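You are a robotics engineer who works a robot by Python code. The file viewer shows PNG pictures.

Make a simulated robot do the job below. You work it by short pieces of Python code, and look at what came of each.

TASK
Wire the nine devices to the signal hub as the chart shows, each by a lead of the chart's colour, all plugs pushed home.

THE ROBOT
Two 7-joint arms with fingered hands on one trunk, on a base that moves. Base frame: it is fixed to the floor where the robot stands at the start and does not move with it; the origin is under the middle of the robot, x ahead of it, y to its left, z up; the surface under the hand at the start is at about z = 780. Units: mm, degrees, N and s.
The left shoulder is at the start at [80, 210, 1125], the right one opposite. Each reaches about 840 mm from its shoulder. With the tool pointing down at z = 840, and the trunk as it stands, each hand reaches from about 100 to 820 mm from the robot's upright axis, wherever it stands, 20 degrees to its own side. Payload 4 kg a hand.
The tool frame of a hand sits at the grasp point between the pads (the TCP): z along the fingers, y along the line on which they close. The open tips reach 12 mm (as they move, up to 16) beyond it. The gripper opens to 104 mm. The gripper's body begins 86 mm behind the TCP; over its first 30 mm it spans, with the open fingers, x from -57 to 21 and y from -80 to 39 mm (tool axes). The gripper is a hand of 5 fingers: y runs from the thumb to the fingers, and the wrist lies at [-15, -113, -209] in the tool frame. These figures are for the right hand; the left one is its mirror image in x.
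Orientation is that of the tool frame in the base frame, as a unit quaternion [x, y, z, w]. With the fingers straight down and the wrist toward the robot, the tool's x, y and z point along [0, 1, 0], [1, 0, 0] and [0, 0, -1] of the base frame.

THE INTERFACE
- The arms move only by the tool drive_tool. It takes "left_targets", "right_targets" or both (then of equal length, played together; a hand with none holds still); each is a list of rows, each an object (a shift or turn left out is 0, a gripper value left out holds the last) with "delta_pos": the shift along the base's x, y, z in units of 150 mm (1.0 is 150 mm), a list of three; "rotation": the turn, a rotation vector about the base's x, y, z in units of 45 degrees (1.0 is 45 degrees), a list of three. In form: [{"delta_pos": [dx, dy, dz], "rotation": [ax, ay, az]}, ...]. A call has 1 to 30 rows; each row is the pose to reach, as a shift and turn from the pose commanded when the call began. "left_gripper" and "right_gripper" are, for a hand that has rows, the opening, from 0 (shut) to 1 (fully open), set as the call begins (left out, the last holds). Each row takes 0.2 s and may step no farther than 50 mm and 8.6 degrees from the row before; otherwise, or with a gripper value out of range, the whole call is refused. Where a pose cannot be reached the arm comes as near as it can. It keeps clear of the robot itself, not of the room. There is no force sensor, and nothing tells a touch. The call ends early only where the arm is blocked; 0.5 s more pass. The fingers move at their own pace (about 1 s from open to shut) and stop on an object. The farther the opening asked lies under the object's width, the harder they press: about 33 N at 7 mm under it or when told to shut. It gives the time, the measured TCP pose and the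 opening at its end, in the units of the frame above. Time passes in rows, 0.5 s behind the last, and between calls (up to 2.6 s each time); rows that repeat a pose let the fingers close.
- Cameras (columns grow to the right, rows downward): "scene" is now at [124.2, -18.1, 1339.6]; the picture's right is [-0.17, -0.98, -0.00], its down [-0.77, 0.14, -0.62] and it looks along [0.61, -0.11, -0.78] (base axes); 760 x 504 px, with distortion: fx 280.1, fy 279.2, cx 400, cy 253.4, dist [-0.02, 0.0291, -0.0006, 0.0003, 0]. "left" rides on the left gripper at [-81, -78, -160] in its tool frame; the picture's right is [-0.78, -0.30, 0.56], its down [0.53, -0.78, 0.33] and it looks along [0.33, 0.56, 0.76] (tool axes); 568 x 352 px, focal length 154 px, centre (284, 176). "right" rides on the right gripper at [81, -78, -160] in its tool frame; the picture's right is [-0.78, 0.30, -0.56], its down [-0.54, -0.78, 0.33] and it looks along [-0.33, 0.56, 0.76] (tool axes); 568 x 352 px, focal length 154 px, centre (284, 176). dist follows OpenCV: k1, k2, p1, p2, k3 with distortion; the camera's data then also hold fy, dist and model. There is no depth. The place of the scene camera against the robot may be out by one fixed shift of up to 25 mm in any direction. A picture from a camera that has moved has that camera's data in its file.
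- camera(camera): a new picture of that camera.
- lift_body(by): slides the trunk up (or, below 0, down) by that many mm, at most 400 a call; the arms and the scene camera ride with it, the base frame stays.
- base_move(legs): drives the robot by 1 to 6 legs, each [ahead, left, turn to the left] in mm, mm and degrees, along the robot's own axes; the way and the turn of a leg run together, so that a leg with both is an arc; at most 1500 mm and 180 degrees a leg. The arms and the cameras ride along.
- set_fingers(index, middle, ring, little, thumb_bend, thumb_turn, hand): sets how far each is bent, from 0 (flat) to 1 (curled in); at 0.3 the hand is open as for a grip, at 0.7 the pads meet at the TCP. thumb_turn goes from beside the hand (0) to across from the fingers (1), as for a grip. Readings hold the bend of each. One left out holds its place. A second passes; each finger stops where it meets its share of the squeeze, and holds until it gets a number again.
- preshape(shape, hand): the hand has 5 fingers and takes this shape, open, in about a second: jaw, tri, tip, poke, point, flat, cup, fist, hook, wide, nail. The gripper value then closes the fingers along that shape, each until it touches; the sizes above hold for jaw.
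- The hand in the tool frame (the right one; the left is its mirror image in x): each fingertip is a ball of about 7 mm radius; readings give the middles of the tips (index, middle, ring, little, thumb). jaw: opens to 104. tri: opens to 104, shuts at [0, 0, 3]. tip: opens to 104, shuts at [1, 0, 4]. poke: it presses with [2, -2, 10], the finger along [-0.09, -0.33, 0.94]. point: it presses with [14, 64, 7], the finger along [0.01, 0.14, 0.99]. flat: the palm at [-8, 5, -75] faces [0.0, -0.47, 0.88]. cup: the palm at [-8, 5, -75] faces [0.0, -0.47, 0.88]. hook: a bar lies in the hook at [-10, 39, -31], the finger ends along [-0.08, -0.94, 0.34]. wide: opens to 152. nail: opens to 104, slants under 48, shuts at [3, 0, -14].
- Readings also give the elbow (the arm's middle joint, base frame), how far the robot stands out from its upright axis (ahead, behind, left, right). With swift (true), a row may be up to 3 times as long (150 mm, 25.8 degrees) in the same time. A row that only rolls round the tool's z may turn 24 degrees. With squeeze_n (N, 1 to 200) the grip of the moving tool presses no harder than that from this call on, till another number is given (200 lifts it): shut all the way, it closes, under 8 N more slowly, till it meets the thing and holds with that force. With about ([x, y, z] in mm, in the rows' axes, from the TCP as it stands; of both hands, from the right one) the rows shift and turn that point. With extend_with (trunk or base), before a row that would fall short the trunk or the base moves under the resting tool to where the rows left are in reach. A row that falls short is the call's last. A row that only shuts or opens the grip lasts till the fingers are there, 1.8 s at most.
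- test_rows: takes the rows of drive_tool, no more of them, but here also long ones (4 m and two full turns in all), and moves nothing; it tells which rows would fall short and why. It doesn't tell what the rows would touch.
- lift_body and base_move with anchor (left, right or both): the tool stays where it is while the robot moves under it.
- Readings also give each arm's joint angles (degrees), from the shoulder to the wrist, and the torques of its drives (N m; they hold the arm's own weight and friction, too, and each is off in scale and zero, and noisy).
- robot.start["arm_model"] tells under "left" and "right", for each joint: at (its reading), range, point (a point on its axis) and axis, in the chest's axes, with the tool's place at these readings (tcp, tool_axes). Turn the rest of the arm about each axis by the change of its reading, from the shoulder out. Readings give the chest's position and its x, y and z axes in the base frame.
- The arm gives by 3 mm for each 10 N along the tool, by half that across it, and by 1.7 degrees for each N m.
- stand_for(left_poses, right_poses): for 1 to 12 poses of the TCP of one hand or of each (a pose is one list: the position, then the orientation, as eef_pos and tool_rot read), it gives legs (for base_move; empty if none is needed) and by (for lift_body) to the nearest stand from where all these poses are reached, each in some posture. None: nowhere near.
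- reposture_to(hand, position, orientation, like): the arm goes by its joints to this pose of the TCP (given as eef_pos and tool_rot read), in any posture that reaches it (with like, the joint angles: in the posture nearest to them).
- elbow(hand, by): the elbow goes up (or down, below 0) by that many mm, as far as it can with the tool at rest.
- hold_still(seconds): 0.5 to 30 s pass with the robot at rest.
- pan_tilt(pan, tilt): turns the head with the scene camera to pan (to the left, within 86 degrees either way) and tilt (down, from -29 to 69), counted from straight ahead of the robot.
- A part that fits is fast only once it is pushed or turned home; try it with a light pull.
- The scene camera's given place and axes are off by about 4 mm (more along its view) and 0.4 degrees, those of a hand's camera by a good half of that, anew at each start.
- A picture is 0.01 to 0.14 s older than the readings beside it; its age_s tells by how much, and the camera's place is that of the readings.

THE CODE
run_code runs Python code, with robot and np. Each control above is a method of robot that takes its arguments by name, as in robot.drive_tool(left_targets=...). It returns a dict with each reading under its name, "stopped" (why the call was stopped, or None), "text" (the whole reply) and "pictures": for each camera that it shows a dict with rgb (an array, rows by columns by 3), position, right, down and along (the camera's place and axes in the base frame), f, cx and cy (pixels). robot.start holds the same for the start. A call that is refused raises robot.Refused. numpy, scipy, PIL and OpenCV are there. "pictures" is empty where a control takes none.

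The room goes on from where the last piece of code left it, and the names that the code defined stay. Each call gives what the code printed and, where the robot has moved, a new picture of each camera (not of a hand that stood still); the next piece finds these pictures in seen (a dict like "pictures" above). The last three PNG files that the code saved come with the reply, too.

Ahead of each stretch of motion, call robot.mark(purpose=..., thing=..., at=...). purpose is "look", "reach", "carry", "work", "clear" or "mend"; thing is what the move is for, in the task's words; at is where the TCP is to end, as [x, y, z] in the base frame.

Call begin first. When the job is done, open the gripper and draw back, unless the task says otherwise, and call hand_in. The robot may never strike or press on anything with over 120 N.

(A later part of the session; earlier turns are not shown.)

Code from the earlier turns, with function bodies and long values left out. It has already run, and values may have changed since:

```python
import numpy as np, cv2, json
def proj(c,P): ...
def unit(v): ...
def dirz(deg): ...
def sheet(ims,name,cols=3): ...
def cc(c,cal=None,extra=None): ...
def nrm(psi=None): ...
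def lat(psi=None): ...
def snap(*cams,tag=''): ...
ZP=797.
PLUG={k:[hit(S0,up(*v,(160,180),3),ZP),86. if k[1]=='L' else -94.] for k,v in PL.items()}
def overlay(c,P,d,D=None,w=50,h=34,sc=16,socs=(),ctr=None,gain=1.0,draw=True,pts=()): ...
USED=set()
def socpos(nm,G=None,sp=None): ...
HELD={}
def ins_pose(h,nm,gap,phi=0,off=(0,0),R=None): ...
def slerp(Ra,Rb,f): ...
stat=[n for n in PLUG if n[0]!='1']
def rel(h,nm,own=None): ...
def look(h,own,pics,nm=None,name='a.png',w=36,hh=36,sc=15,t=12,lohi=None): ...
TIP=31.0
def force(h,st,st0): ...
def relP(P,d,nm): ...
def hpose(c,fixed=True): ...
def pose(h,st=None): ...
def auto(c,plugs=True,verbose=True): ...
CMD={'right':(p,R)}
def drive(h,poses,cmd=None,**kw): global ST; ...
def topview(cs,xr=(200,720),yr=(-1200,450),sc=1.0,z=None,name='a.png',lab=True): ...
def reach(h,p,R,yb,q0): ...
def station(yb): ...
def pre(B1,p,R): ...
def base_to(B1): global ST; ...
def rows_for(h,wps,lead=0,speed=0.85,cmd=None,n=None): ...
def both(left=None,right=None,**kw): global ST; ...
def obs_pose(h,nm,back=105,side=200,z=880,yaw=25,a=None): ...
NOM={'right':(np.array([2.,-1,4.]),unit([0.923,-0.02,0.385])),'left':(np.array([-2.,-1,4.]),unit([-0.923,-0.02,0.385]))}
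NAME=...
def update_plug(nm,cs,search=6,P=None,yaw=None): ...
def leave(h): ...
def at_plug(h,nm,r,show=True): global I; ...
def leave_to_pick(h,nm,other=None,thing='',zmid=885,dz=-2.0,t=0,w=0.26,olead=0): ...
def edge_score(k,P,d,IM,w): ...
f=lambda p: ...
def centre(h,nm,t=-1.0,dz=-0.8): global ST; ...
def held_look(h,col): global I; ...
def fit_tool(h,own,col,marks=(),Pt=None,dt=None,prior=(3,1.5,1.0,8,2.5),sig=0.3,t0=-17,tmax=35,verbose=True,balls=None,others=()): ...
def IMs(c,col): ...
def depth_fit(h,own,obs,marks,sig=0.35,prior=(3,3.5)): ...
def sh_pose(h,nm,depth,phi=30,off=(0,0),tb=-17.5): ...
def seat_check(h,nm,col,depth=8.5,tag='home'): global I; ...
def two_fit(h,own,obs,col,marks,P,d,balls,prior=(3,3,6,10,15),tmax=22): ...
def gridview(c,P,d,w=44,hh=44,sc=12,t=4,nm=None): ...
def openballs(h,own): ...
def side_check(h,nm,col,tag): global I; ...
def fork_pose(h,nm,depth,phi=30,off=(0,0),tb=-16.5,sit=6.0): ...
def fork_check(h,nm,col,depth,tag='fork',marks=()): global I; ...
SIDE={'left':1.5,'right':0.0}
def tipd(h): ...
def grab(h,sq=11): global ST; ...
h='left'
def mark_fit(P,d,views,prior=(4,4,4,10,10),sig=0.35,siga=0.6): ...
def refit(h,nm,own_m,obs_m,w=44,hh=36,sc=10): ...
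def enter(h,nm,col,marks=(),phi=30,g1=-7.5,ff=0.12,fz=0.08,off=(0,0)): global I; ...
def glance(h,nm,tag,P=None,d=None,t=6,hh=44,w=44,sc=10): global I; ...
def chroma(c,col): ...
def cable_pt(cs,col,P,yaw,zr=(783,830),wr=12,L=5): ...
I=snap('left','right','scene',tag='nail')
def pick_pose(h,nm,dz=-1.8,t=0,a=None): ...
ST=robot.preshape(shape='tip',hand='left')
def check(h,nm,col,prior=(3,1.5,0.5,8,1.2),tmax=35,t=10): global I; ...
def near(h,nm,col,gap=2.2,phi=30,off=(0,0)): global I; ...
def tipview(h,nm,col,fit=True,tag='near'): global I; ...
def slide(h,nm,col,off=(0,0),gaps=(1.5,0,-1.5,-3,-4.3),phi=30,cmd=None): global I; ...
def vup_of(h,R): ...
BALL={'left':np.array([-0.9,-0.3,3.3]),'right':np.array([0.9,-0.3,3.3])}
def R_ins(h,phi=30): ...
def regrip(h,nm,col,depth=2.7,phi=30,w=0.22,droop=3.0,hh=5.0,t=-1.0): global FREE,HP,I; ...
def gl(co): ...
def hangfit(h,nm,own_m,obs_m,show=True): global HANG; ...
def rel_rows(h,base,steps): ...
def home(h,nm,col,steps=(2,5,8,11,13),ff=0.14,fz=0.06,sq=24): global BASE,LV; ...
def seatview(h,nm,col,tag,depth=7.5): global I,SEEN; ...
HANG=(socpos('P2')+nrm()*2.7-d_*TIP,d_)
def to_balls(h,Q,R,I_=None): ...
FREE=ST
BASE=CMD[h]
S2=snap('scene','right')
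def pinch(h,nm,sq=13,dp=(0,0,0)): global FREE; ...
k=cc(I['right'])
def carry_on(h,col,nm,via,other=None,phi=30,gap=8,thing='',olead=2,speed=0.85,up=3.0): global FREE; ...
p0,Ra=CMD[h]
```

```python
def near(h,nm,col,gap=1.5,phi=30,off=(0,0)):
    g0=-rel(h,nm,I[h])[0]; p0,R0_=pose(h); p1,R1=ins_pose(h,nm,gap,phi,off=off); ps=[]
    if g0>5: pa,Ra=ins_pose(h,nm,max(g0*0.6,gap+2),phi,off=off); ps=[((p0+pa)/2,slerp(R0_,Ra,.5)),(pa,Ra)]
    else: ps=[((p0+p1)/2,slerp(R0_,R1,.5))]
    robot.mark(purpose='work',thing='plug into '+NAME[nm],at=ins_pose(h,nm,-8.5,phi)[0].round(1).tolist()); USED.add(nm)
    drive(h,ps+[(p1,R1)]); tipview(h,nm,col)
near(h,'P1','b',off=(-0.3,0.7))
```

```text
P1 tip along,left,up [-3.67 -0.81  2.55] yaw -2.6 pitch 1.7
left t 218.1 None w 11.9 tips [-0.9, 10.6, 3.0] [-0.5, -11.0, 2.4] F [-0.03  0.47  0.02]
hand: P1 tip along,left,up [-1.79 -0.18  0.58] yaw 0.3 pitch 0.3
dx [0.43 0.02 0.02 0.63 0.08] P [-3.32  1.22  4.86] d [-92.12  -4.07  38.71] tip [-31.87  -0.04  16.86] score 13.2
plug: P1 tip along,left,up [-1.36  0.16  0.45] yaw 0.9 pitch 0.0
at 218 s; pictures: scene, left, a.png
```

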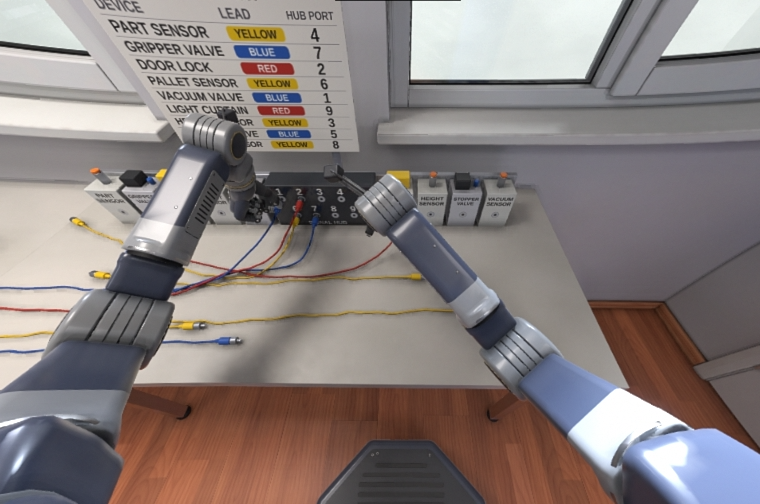

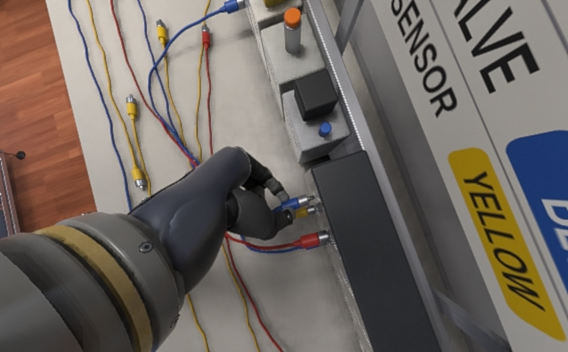

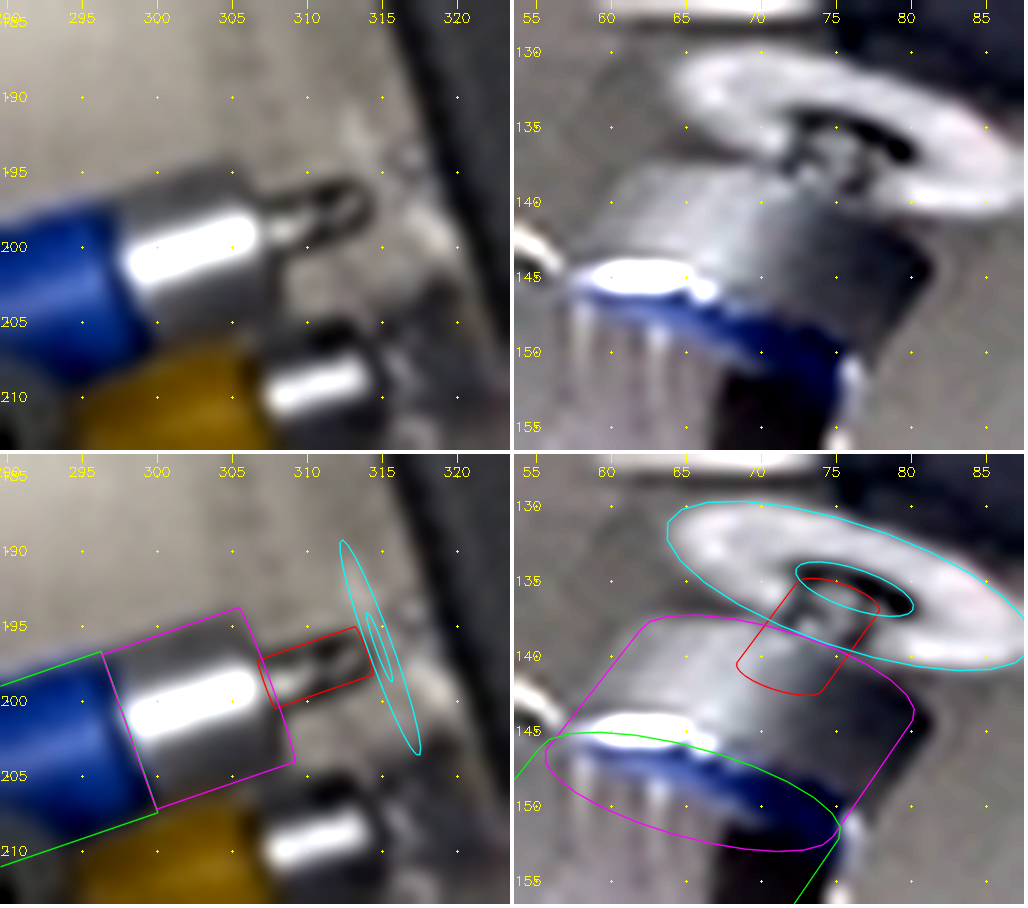

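```python
def slide(h,nm,col,g0,corr=(0,0),over=3.3,ff=0.35,fz=0.12):
    global I,BASE
    sg=1 if h=='right' else -1; BASE=CMD[h]; c=g0+2.7
    st=[(min(g0,1.0),corr[0],corr[1]),(g0+1,corr[0],corr[1]),(c,corr[0],corr[1])]+[(c+x,corr[0]+sg*ff*x,corr[1]+fz*x) for x in(over/2,over)]
    drive(h,rel_rows(h,BASE,st),cmd=BASE); H0=HELD[h]
    o='left' if h=='right' else 'right'; I=snap(h,o,tag='enter '+nm)
    for c in I.values(): auto(c,verbose=False)
    print('hand:',end=' '); rel(h,nm,I[h]); HELD[h]=fit_tool(h,I[h],col,prior=(2.5,1,0.3,4,0.6),tmax=22.5); print('plug:',end=' '); rel(h,nm,I[h])
    look(h,I[h],[I[h],I[o]],nm,w=44,hh=40,sc=11,t=12); HELD[h]=H0
FREE=ST
slide(h,'P1','b',1.4)
```

```text
left t 222.1 None w 11.4 tips [-0.9, 10.6, 3.0] [0.6, -10.4, 2.5] F [ 4.31 -1.81  0.26]
hand: P1 tip along,left,up [ 2.99  0.29 -1.17] yaw 0.9 pitch -0.3
dx [-1.35  0.17  0.03 -1.56  0.06] P [-2.09  1.45  4.32] d [-92.02  -6.8   38.55] tip [-30.62  -0.66  16.27] score 12.3
plug: P1 tip along,left,up [ 1.64 -0.29 -0.77] yaw -0.5 pitch 0.5
at 222 s; pictures: scene, left, a.png
```

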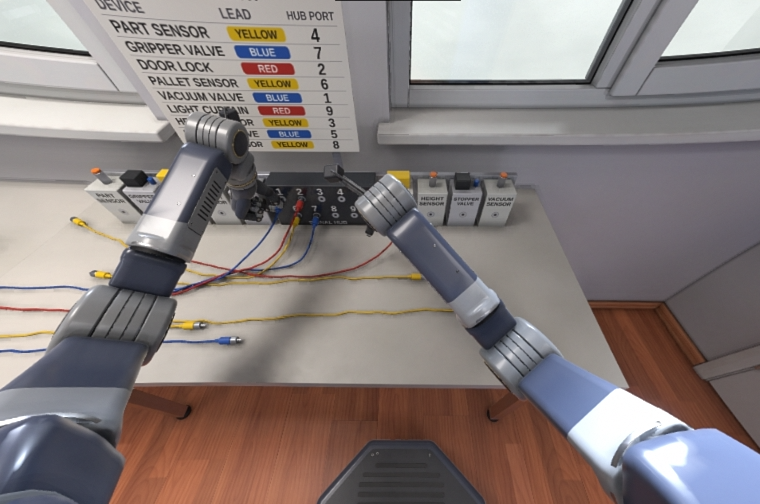

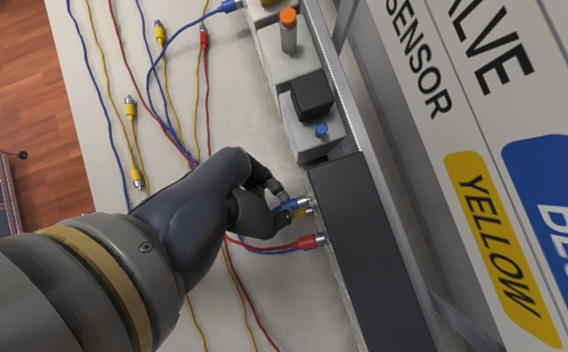

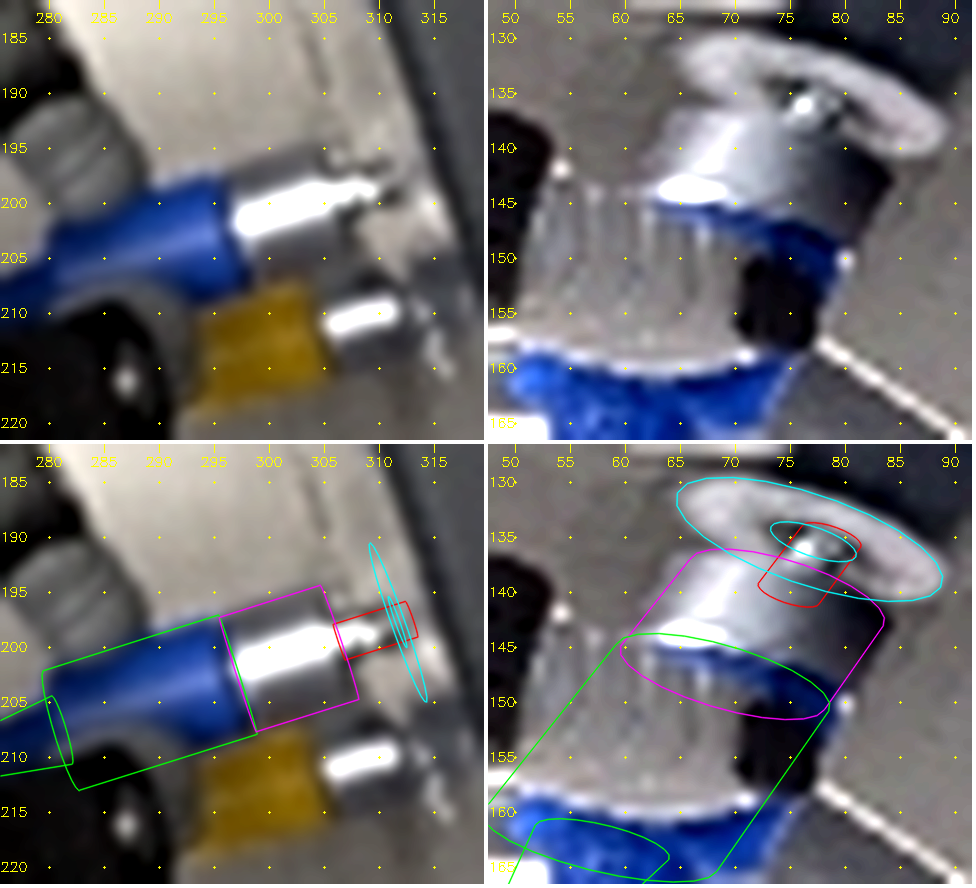

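```python
def adjust(h,nm,col,steps,tag='enter'):
    global I
    drive(h,rel_rows(h,CMD[h],steps),cmd=CMD[h]); H0=HELD[h]
    o='left' if h=='right' else 'right'; I=snap(h,o,tag=tag+' '+nm)
    for c in I.values(): auto(c,verbose=False)
    print('hand:',end=' '); rel(h,nm,I[h]); HELD[h]=fit_tool(h,I[h],col,prior=(2.5,1,0.3,4,0.6),tmax=22.5); print('plug:',end=' '); rel(h,nm,I[h])
    look(h,I[h],[I[h],I[o]],nm,w=44,hh=44,sc=10,t=10); HELD[h]=H0
adjust(h,'P1','b',[(0,0,1.6),(0.5,-0.2,3.0)])
```

```text
left t 222.7 None w 8.8 tips [-1.2, 12.0, 4.1] [0.6, -10.4, 2.5] F [ 4.9  -1.89  0.33]
hand: P1 tip along,left,up [4.06 0.52 2.69] yaw 0.9 pitch -0.3
dx [-1.81  0.25  0.01  0.11 -0.02] P [-1.66  1.54  4.16] d [-92.11  -3.88  38.74] tip [-30.22   0.34  16.17] score 13.4
plug: P1 tip along,left,up [2.25 0.76 2.54] yaw 0.9 pitch -0.4
at 223 s; pictures: scene, left, a.png
```

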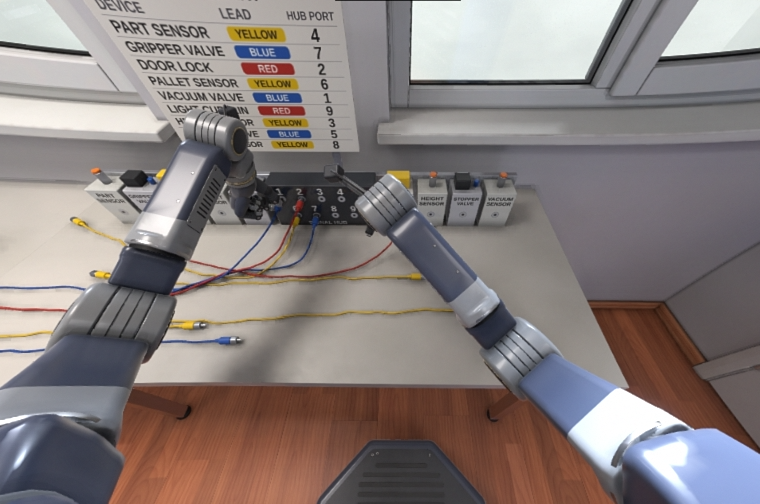

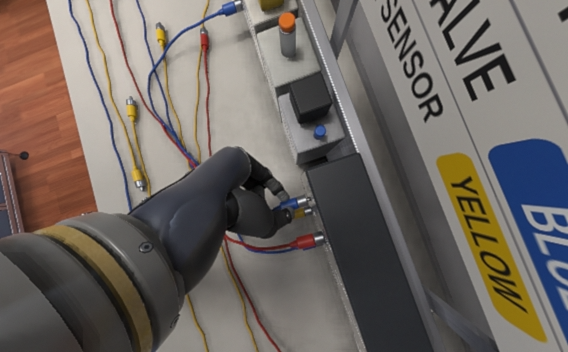

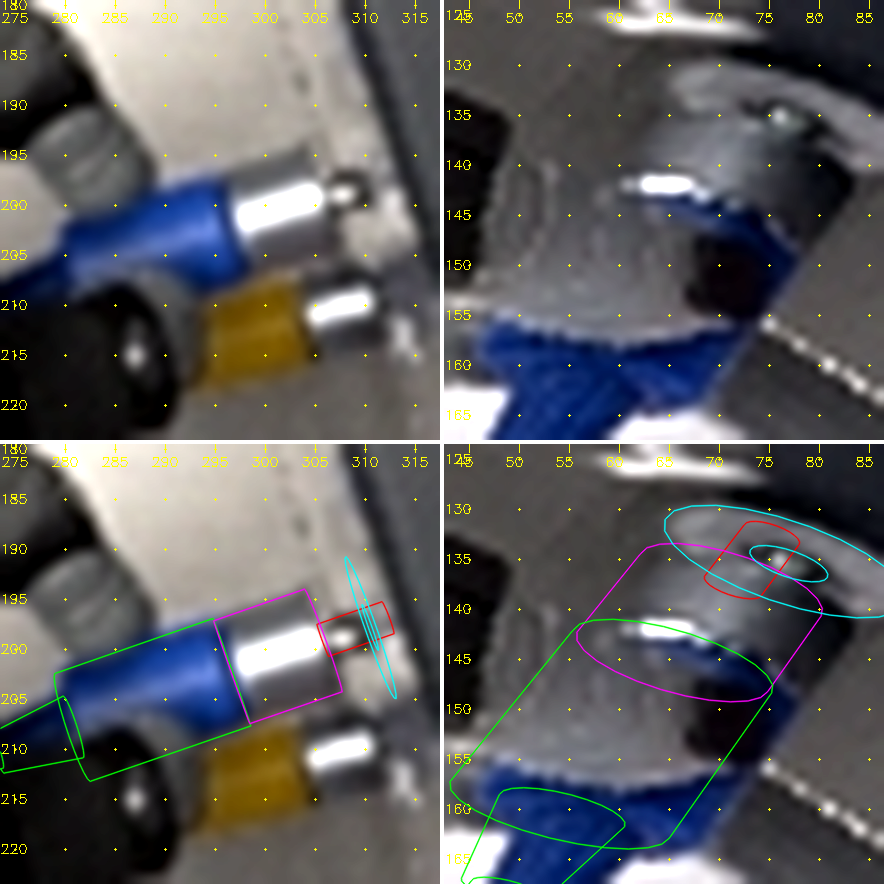

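```python
TB=-15.3
def to_boot(h,nm,col,depth=2.6,droop=(0.0,4.3),hh=2.5,phi=30,w=0.2):
    global I,FREE,HANG
    Rg=R_ins(h,phi); S_=socpos(nm); Bq=S_+nrm()*(depth-TIP+TB)+lat()*droop[0]-[0,0,droop[1]]; pg=Bq-vup_of(h,Rg)*hh-Rg@BALL[h]
    pc,Rc=CMD[h]; p,R=hpose(I[h]); sg=1 if h=='right' else -1; F_=max(force(h,ST,FREE)[0][0],0)*0.7
    pfree=p+nrm()*F_+lat()*sg*0.2*F_   # where the hand will be once unloaded
    pg=pc+(pg-pfree); Rg=Rg@R.T@Rc
    drive(h,[(pc,Rc),(pc+(pg-pc)*.5,slerp(Rc,Rg,.5)),(pg,Rg)],cmd=CMD[h],**{h+'_gripper':w})
    o='left' if h=='right' else 'right'; I=snap(h,o,tag='hang '+nm); FREE=ST
    for c in I.values(): auto(c,verbose=False)
    p,R=hpose(I[h]); dq=unit(S_+nrm()*depth-Bq); Pq=S_+nrm()*depth-dq*TIP
    Pt,dt=fit_tool(h,I[h],col,Pt=R.T@(Pq-p),dt=R.T@dq,prior=(1.5,1.5,1.5,4,3),tmax=22.5,balls=openballs(h,I[h]),verbose=False,marks=[(I[h],I[h],28,proj(cc(I[h]),S_)[0]),(I[h],I[o],28,proj(cc(I[o]),S_)[0])],sig=0.6); HANG=(p+R@Pt,R@dt); relP(*HANG,nm)
    a=gridview(I[h],*HANG,nm=nm,sc=9,hh=46,w=54,t=5);b=gridview(I[o],*HANG,nm=nm,sc=9,hh=46,w=54,t=5); sheet([a[0],b[0],a[1],b[1]],'a.png',2)
to_boot(h,'P1','b')
```

```text
left t 224.6 None w 20.9 tips [0.1, 18.1, 4.3] [-0.4, -18.1, 3.3] F [ 0.73 -0.1  -0.52]
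P1 tip along,left,up [2.74 0.08 0.24] body [-28.12  -0.34  -2.65] yaw 0.8 pitch 5.4
at 225 s; pictures: scene, left, a.png
```

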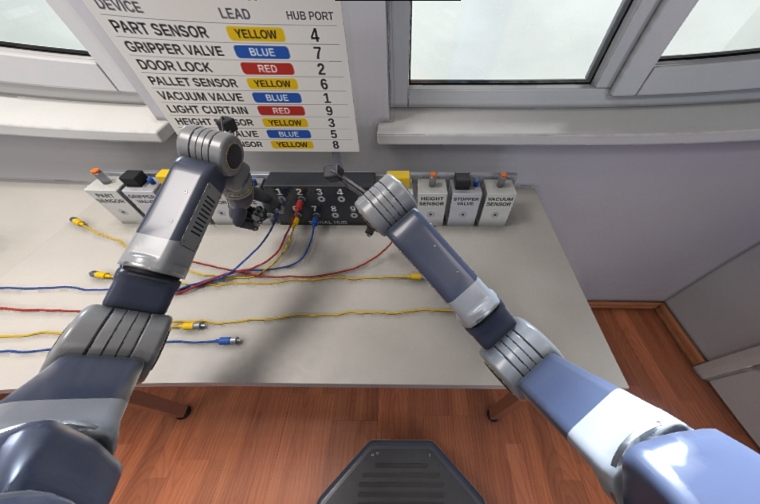

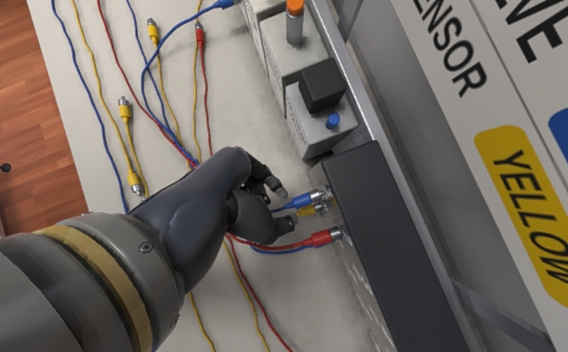

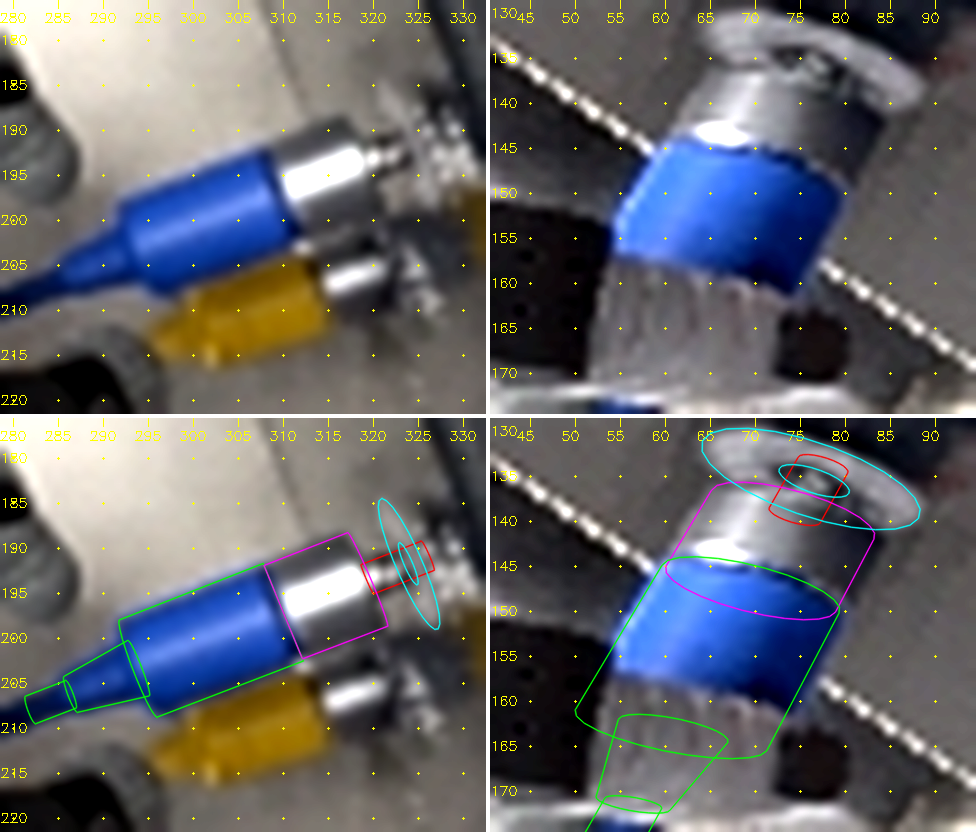

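```python
def shove(h,nm,col,steps=(1.5,4,6.5,9,11.5,13.5),ff=0.33,fz=0.15,sq=16,hh=2.5,go=True):
    global BASE,LV,FREE
    P,d=HANG; p,R=hpose(I[h]); e=P+d*TB-(p+R@BALL[h]); v=vup_of(h,R); er=np.array([e@nrm(),e@R[:,1],e@v-hh]); print('boot from balls: along, pinch axis, depth error',er)
    if not go: return
    sg=1 if h=='right' else -1; robot.mark(purpose='work',thing='plug home in '+NAME[nm],at=(CMD[h][0]+nrm()*6).round(1).tolist())
    if abs(er[0])>1.6 or abs(er[1])>2.0 or abs(er[2])>1.4:
        pc,Rc=CMD[h]; drive(h,[(pc+nrm()*er[0]+R[:,1]*er[1]+v*er[2],Rc)],cmd=CMD[h]); er=er*0
    BASE=CMD[h]; LV=np.array([d@lat(),d[2]])*43.0; print('level by',LV); FREE=ST
    st=[(0,0,0)]+[(s+er[0]*min(1,s/3),LV[0]*min(1,s/3)+sg*ff*np.clip(s-1,0,8),LV[1]*min(1,s/3)+fz*np.clip(s-1,0,8)) for s in steps]
    drive(h,rel_rows(h,BASE,st),cmd=BASE,**{h+'_gripper':0.0,'squeeze_n':sq}); seatview(h,nm,col,'push',6.0)
shove(h,'P1','b')
```

```text
boot from balls: along, pinch axis, depth error [ 3.12  0.39 -0.26]
left t 225.3 None w 20.9 tips [0.1, 18.1, 4.3] [-0.4, -18.1, 3.3] F [-0.16 -0.15 -0.34]
level by [0.58 4.02]
left t 227.6 None w 0.7 tips [-1.1, 7.8, 4.6] [5.3, -6.1, 1.7] F [15.21 -3.81  5.06]
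P1 tip along,left,up [ 4.8   1.43 -0.59] body [-26.17   2.63  -1.31] yaw -2.2 pitch 1.3
balls mid [-40.3   0.7  -5.5]
at 228 s; pictures: scene, left, a.png
```

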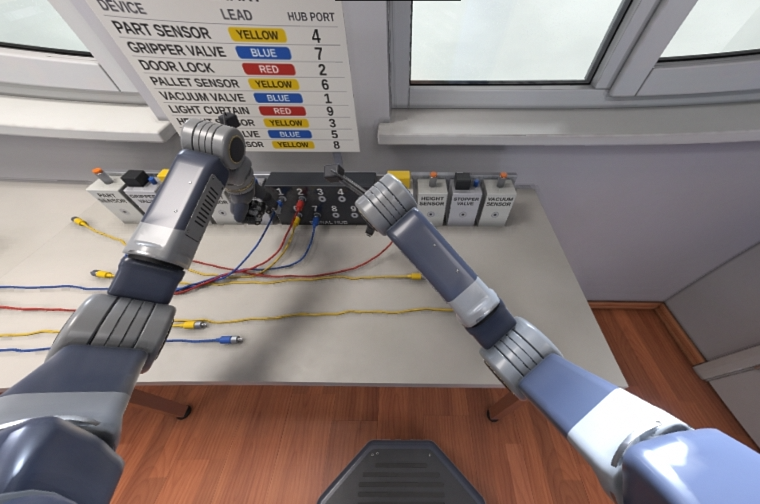

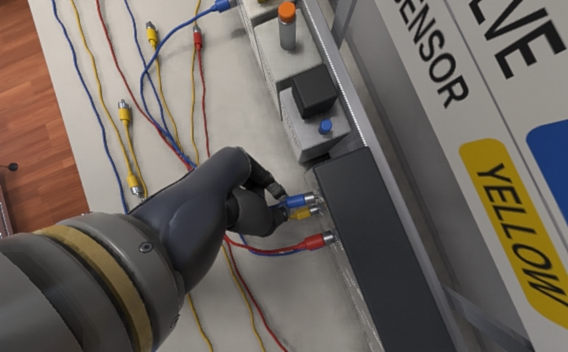

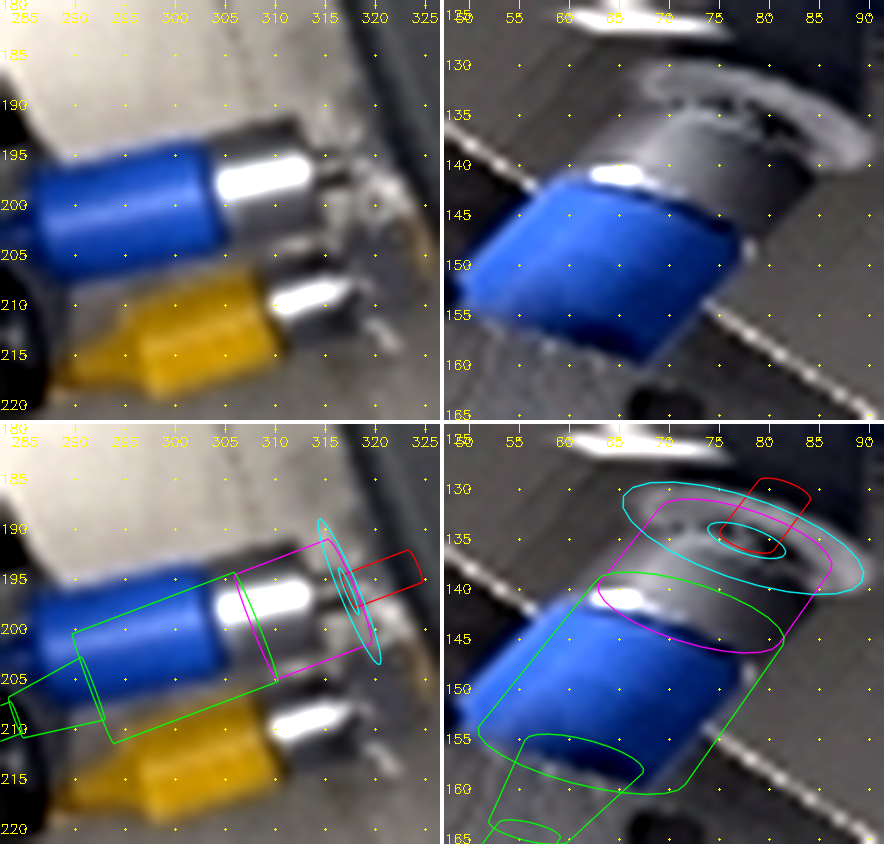

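```python
drive(h,rel_rows(h,CMD[h],[(-2.5,-1.8,1.0),(-4,-3.4,1.8),(-3,-4.2,2.0),(-0.5,-4.5,2.1)]),cmd=CMD[h]); seatview(h,'P1','b','push',6.5)
```

```text
left t 228.7 None w 0.8 tips [-1.1, 7.8, 4.6] [3.0, -6.3, 1.4] F [10.19 -1.39  4.85]
P1 tip along,left,up [8.34 0.03 0.  ] body [-22.66   0.24  -0.12] yaw -0.4 pitch 0.2
balls mid [-36.9  -4.3  -2.9]
at 229 s; pictures: scene, left, a.png
```

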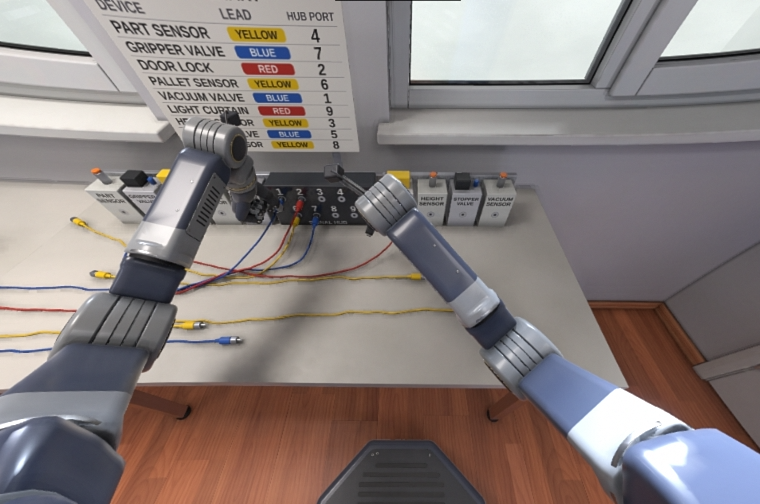

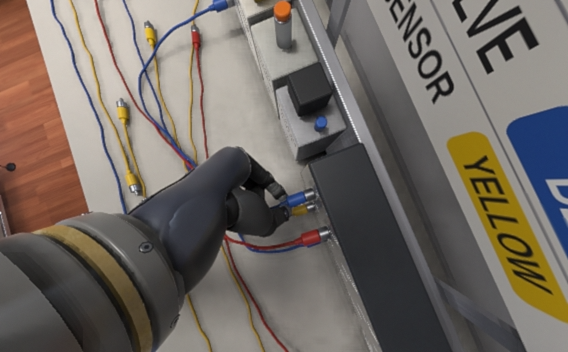

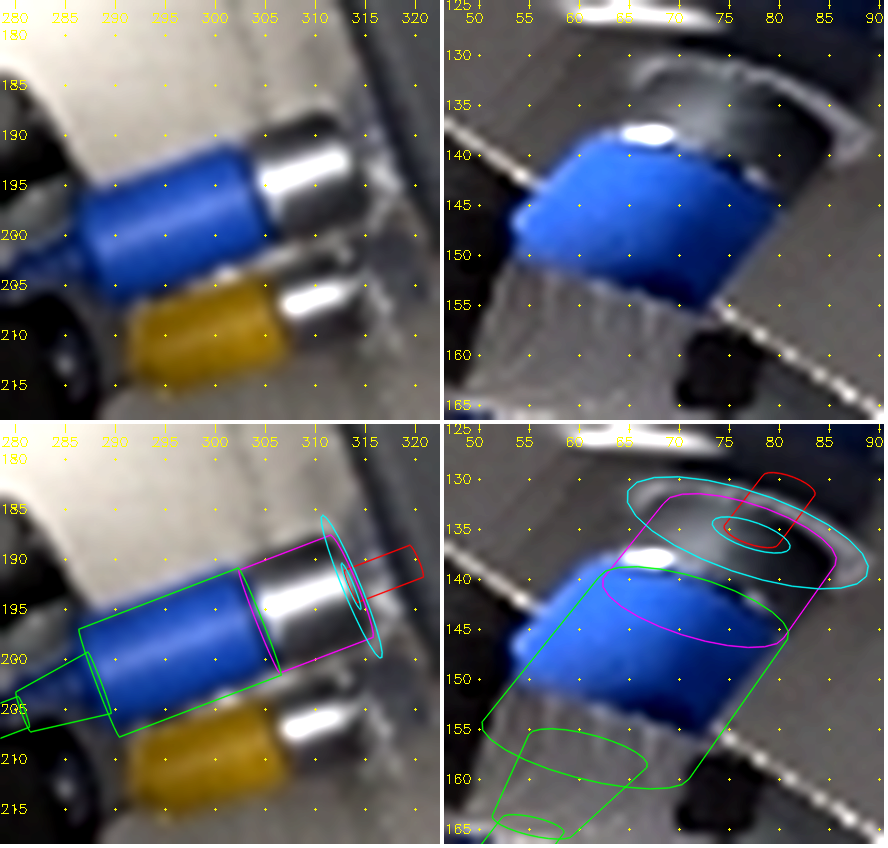

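```python
def finish(h,nm,col,more=5.5,du=0.0,dl=0.0,back=None):
    """last firm press, then take the load off"""
    sg=1 if h=='right' else -1; F0=max(force(h,ST,FREE)[0][0],0); b=F0*0.8 if back is None else back
    drive(h,rel_rows(h,CMD[h],[(more*.55,dl+sg*0.15*more,du),(more,dl+sg*0.3*more,du),(more,dl+sg*0.3*more,du),(-b*0.3,dl-sg*0.1*b,du-0.05*b),(-b,dl-sg*0.35*b,du-0.15*b)]),cmd=CMD[h]); seatview(h,nm,col,'home',7.8)
finish(h,'P1','b',du=-1.3)
```

```text
left t 230.1 None w 0.7 tips [-0.9, 7.3, 3.8] [1.6, -6.5, 1.8] F [-0.35  0.44  3.16]
P1 tip along,left,up [ 8.4  -0.07  0.08] body [-22.6    0.17  -0.07] yaw -0.4 pitch 0.3
balls mid [-37.7  -4.8  -3.1]
at 230 s; pictures: scene, a.png
```

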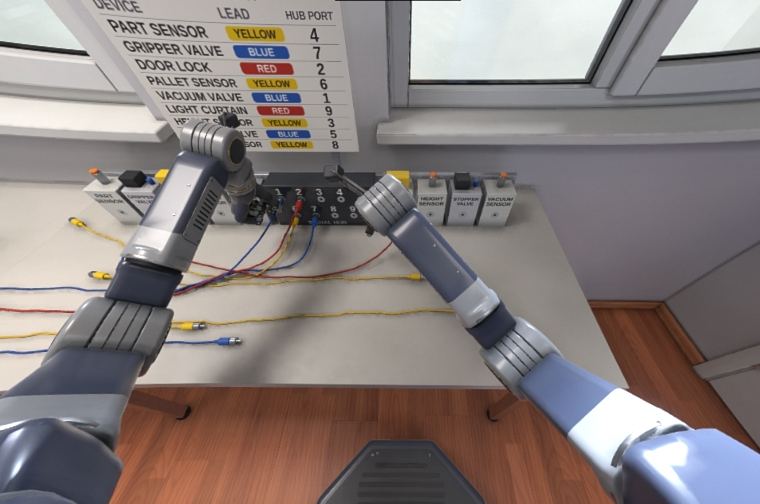

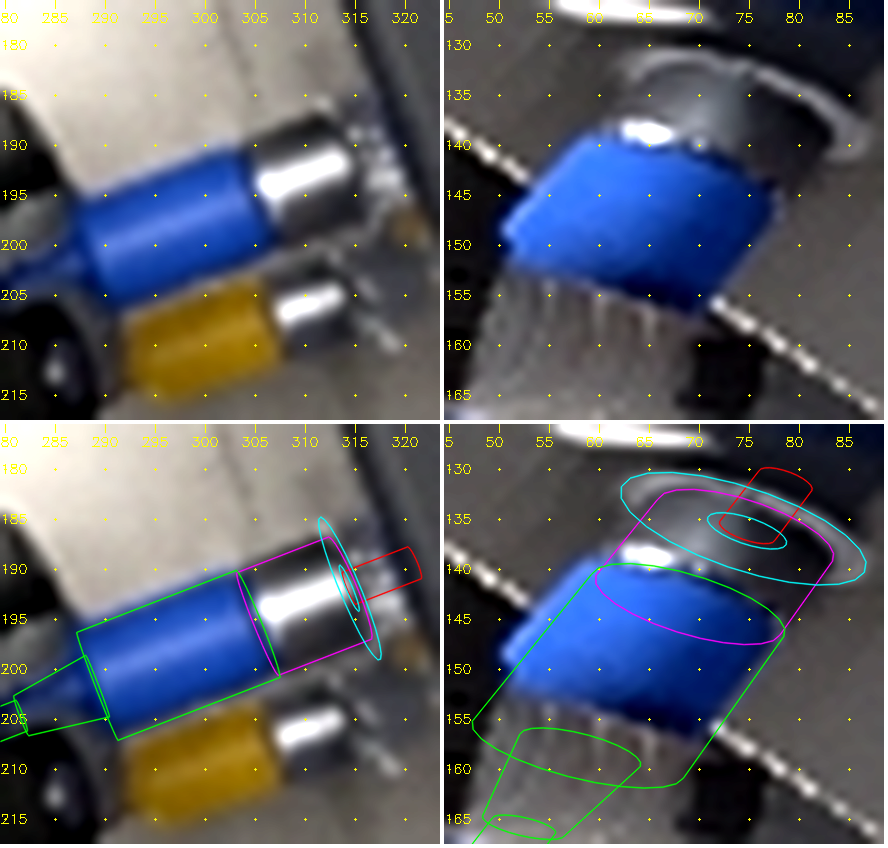

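```python
S=snap('scene')['scene']; auto(S,verbose=False)
for nm,kw in(('7L',{}),('2L',dict(P=(597,-172),yaw=80)),('4L',{})):
    update_plug(nm,[I['left'],S],8,**kw)
topview([S,I['left']],(300,720),(-620,120),1.3,name='a.png')
HELD['right']=NOM['right']
qr=np.array(ST['right_joint angles']); ql=np.array(ST['left_joint angles']); print(qr,ql,[j['range'] for j in robot.start['arm_model']['right']] if isinstance(robot.start['arm_model']['right'],list) else robot.start['arm_model']['right'].keys())
qm=np.array([-33,-60,49,72,-32,-94,-114.])
for yb in(-200,-260,-320,-380):
    print('yb',yb)
    for lab,hh,(p_,R_) in[('7L','right',pick_pose('right','7L')),('2L','right',pick_pose('right','2L')),('P8','right',ins_pose('right','P8',-8,30)),('P9','right',ins_pose('right','P9',-8,30)),('obs8','left',obs_pose('left','P8',100,215,900,25)),('obs9','left',obs_pose('left','P9',100,215,900,25))]:
        q,e,el=reach(hh,p_,R_,yb,qr if hh=='right' else ql); print('  ',lab,np.round(q),np.round(e,1),np.round(el))
```

```text
7L [ 402.57 -259.99  789.29] 77.2 q 0.08 moved [-3.96 -3.19]
2L [ 591.79 -188.96  789.29] 71.6 q 0.122 moved [ -11.14 -136.94]
4L [ 512.78 -136.98  789.29] 76.7 q 0.121 moved [-2.56 -3.01]
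[-12.   47.2 -32.8  79.4  -3.2 -86.8  75.6] [ 34.1  63.3 -48.   65.5  32.9 -94.4 111.8] dict_keys(['at', 'range', 'point', 'axis', 'slides', 'tcp', 'tool_axes'])
yb -200
   7L [ -2.  -1. -22. 117.  -4. -75.  41.] 0.0 [  31. -420.  826.]
   2L [ -6.  39. -34.  72.   3. -67.  63.] 0.0 [ 229. -419.  882.]
   P8 [ 26.  60.  -9.  42.   5. -83.  84.] 0.0 [ 269. -541.  960.]
   P9 [ 30.  66. -10.  32.   8. -78.  79.] 0.0 [ 271. -565.  986.]
   obs8 [-24.  75. -65.  48.  23. -78. 101.] 0.0 [ 344. -112. 1038.]
   obs9 [-36.  79. -63.  30.  23. -73. 100.] 0.0 [ 318. -166. 1059.]
yb -260
   7L [ -6.   6. -33. 112. -10. -77.  55.] 0.0 [  65. -484.  826.]
   2L [-15.  45. -35.  63.   1. -66.  71.] 0.0 [ 246. -447.  901.]
   P8 [ 20.  56.  -9.  51.   3. -87.  90.] 0.0 [ 263. -574.  941.]
   P9 [ 25.  59.  -9.  44.   5. -84.  85.] 0.0 [ 264. -596.  957.]
   obs8 [-12.  71. -66.  63.  24. -82. 100.] 0.0 [ 353. -113. 1021.]
   obs9 [-22.  74. -65.  51.  23. -79. 101.] 0.0 [ 343. -162. 1035.]
yb -320
   7L [-10.  16. -41. 104. -12. -80.  69.] 0.0 [ 113. -539.  833.]
   2L [-24.  51. -34.  52.  -0. -64.  77.] 0.0 [ 259. -467.  926.]
   P8 [ 14.  53.  -9.  56.   1. -90.  96.] 0.0 [ 260. -608.  930.]
   P9 [ 19.  55.  -9.  52.   2. -88.  91.] 0.0 [ 259. -629.  939.]
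   obs8 [ -1.  68. -68.  74.  24. -84.  97.] 0.0 [ 349. -117. 1007.]
   obs9 [-10.  71. -67.  65.  24. -83.  99.] 0.0 [ 349. -163. 1018.]
yb -380
   7L [-19.  26. -44.  94. -11. -82.  80.] 0.0 [ 159. -577.  850.]
   2L [-34.  60. -33.  35.  -1. -59.  83.] 0.0 [ 263. -477.  961.]
   P8 [  8.  52. -10.  58.  -1. -92. 103.] 0.0 [ 258. -644.  925.]
   P9 [ 13.  53. -10.  56.   0. -90.  97.] 0.0 [ 256. -664.  929.]
   obs8 [ 10.  66. -69.  83.  25. -84.  93.] 0.0 [ 335. -125.  995.]
   obs9 [  1.  68. -68.  76.  24. -84.  97.] 0.0 [ 344. -168. 1005.]
at 230 s; pictures: a.png
```

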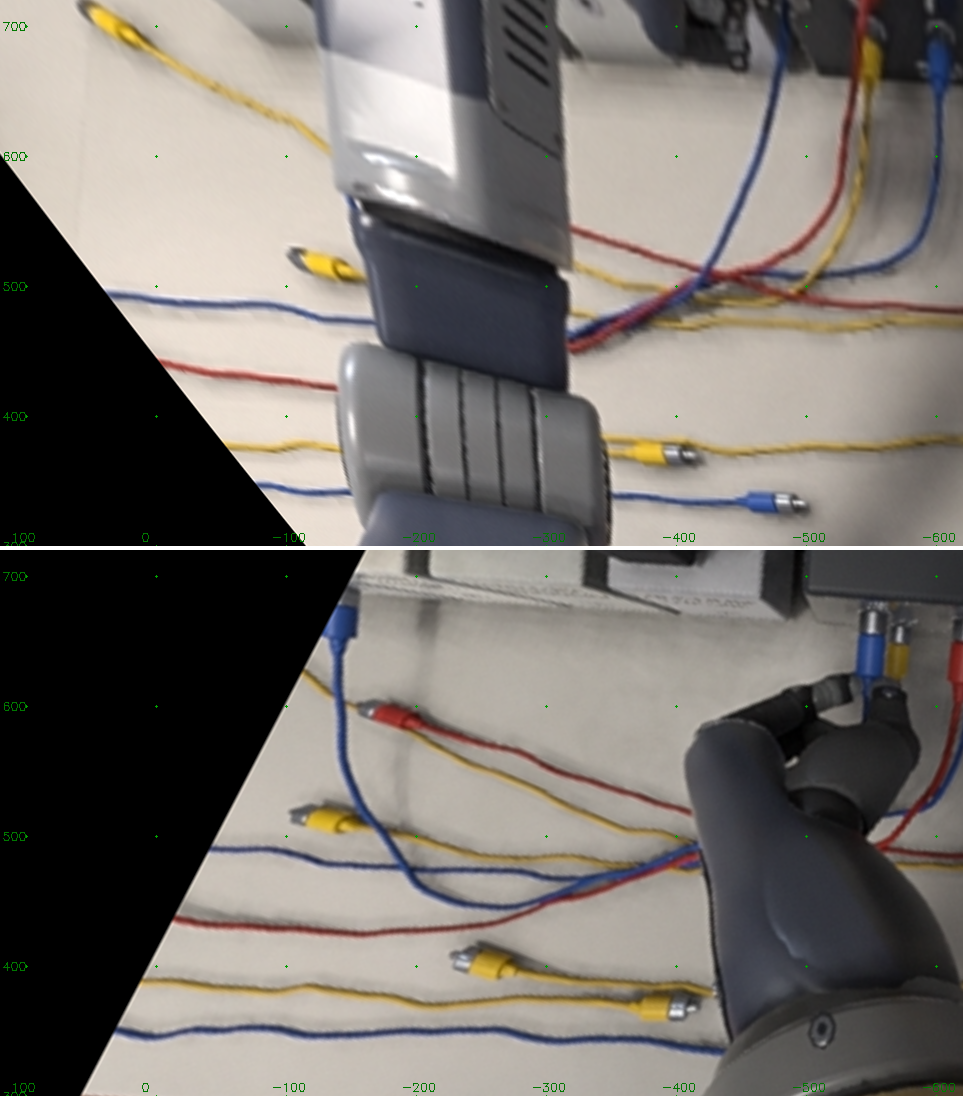

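```python
B1=station(-320); SIDE['right']=0.0
pg,Rg=pick_pose('right','7L'); pr,Rr=pre(B1,pg+[-5,-5,85],Rg)
PARK=(np.array([520.,-20,900]),obs_pose('left','P8')[1]); pl_,Rl=pre(B1,*PARK)
pc,Rc,upv=leave('left')
rl=rows_for('left',[(pc+upv*22-nrm()*6,Rc),(pc+upv*34-nrm()*45,slerp(Rc,Rl,.2)),(pl_,Rl)],lead=1,cmd=CMD['left'],speed=0.9); rr=rows_for('right',[(pr,Rr)],speed=0.7)
print(pl_,pr,robot.test_rows(left_targets=rl+[rl[-1]]*max(0,len(rr)-len(rl)),right_targets=rr+[rr[-1]]*max(0,len(rl)-len(rr)))['text'][:150])
robot.mark(purpose='clear',thing='blue plug in hub port 1',at=pl_.round(1).tolist())
both(left=rl,right=rr,left_gripper=0.22,right_gripper=0.21)
robot.mark(purpose='reach',thing='yellow plug for hub port 8',at=pg.round(1).tolist())
base_to(B1)
I=snap('left','right','scene',tag='arrive')
for c in I.values(): auto(c)
topview([I['scene'],I['right']],(300,720),(-620,120),1.3,name='a.png')
```

```text
[ 491.09 -501.89  900.  ] [ 368.91 -749.4   875.32] every row is in reach
left fingertips at the last pose, as now bent (base frame): [[497.0, -499.0, 896.0], [475.0, -471.0, 950.0], [467.0, -456.0, 949
rows 15 t 233.3 None left [489.3, -500.9, 898.4] w 25.3 q [ 73.  50. -61. 104.  47. -78.  41.] el [ 104. -388.  923.] right [369.9, -747.3, 877.4] w 20.8 q [-12.  29. -41. 112.  -5. -99.  70.] el [  150. -1012.   853.]
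base [-22.7, -319.1, -3.8] None t 236.4 L [517.6, -22.5, 900.3] R [396.5, -271.1, 878.3]
locate 223 left pts 3 edges 184 fix [-0.24 -0.46  0.58 -0.03  0.11  0.  ] sd [0.46 0.64 0.65] rms 0.24
locate 224 right pts 8 edges 103 fix [-1.53  0.76 -1.05  0.05  0.02 -0.  ] sd [0.54 0.68 0.49] rms 0.17
locate 225 scene pts 15 edges 646 fix [-0.52 -0.26  0.03  0.02  0.   -0.02] sd [0.47 0.75 0.33] rms 0.35
at 236 s; pictures: scene, right, left, a.png
```

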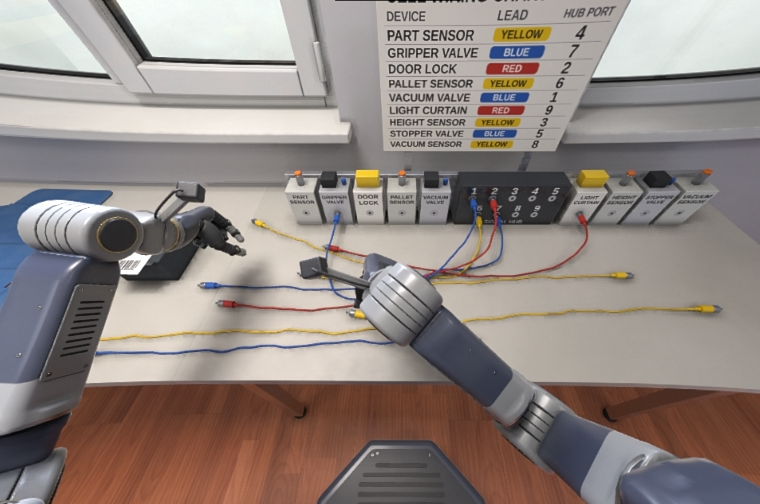

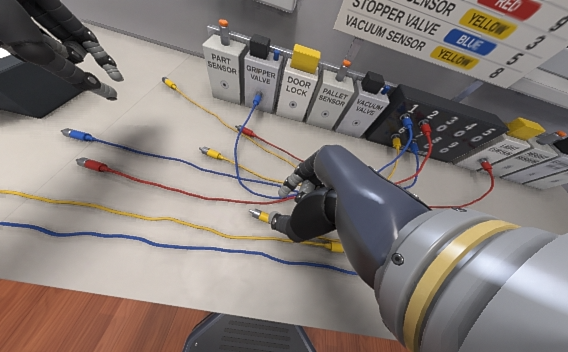

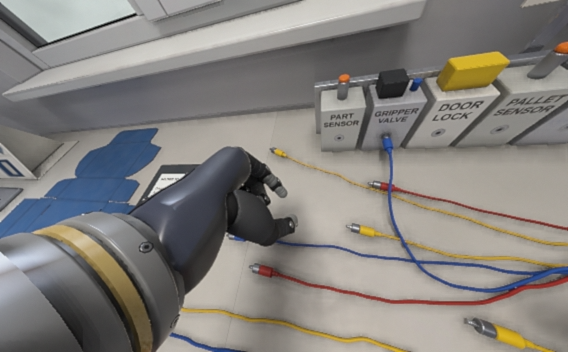

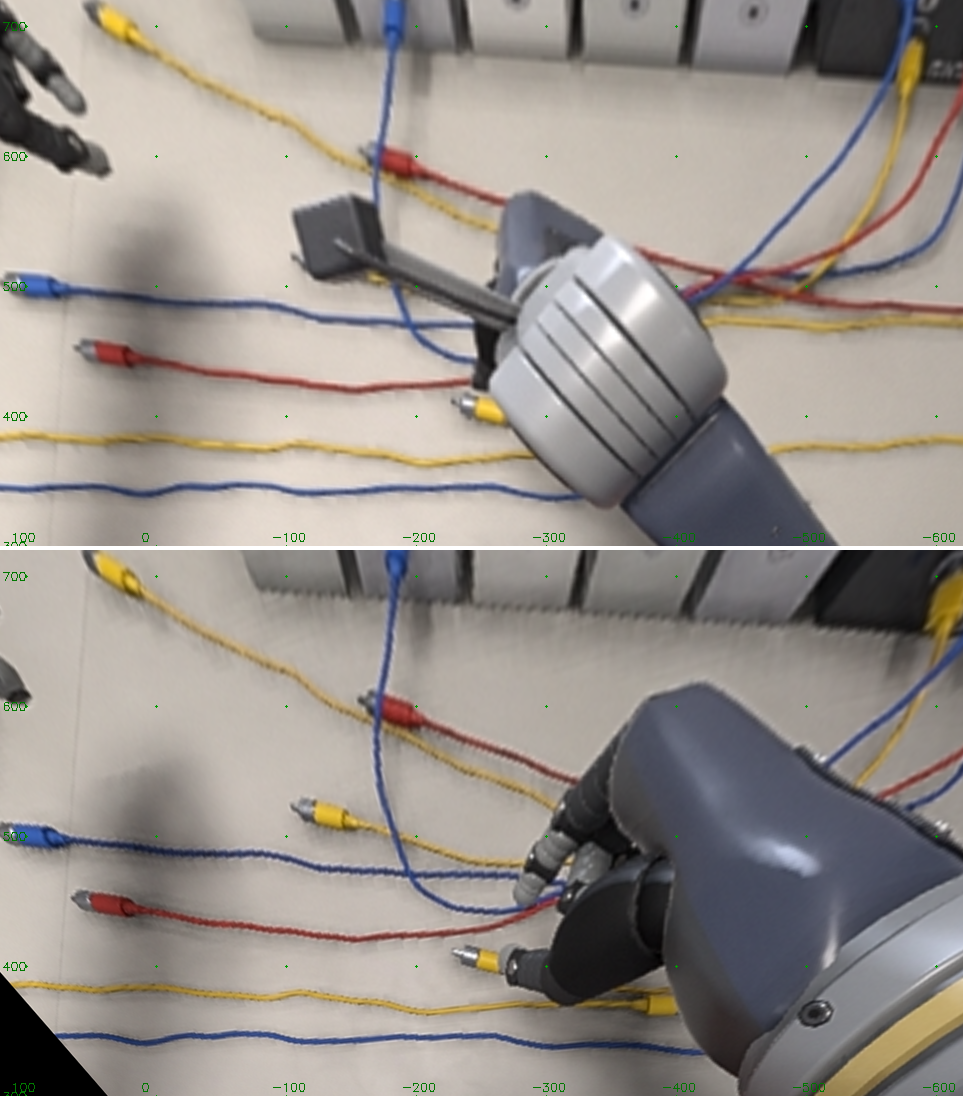

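```python
h='right'
if '7L' in stat: stat.remove('7L')
update_plug('7L',[I['left'],I['right']],6)
for nm,kw in(('2L',{}),('4L',{}),('5L',{}),('6L',{}),('3L',dict(P=(703,28),yaw=56))): update_plug(nm,[I['left'],I['scene']] if nm!='5L' else [I['right'],I['scene']],7,**kw)
def down(h,nm,thing,dz=-1.2,t=0.0,w=None,purpose='reach'):
    pg,Rg=pick_pose(h,nm,dz,t); p0,R0_=pose(h); robot.mark(purpose=purpose,thing=thing,at=pg.round(1).tolist())
    a={h:rows_for(h,[(pg+(p0-pg)*[.08,.08,0]+[0,0,30],Rg),(pg,Rg)],speed=0.5)}
    if w is not None: a[h+'_gripper']=w
    r=both(**a); CMD[h]=(pg,Rg); at_plug(h,nm,r)
down(h,'7L','yellow plug for hub port 8',dz=-0.8)
```

```text
Traceback (most recent call last):
  File "code157", line 3, in <module>
    update_plug('7L',[I['left'],I['right']],6)
    ~~~~~~~~~~~^^^^^^^^^^^^^^^^^^^^^^^^^^^^^^^
  File "code61", line 14, in update_plug
    P=np.array([P[0],P[1],ZP]); k=cc(cs[0]); f=find_plug(k,P,dirz(yaw),COL[nm[0]],search); Q=hit(k,f['uv'],ZP)
                                                                                                   ~^^^^^^
TypeError: 'NoneType' object is not subscriptable
at 236 s; pictures: none, as the robot has not moved
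```

```python
for nm,kw in(('2L',{}),('4L',{}),('5L',{}),('6L',{}),('3L',dict(P=(703,28),yaw=56))):
    try: update_plug(nm,[I['left'],I['scene']] if nm!='5L' else [I['right'],I['scene']],7,**kw)
    except Exception as e: print(nm,e)
P,yaw=PLUG['7L']; print(P,yaw)
sheet([overlay(cc(I[c]),P,dirz(yaw),w=w_,h=int(w_*.7),sc=s_,gain=1.2) for c,w_,s_ in(('right',44,9),('left',80,5),('scene',33,12))],'a.png',3)
```

```text
2L [ 591.9  -186.55  789.29] 71.6 q 0.466 moved [0.11 2.41]
4L [ 512.91 -136.24  789.29] 75.6 q 0.141 moved [0.13 0.75]
5L [498.18  87.67 789.29] 84.9 q 0.086 moved [ -0.   -16.45]
6L [469.05   6.15 789.29] 96.0 q 0.126 moved [ -1.12 -18.65]
3L [696.7   26.28 789.29] 57.3 q 0.065 moved [128.59 -64.49]
[ 402.57 -259.99  789.29] 77.17983285838088
at 236 s; pictures: a.png
```

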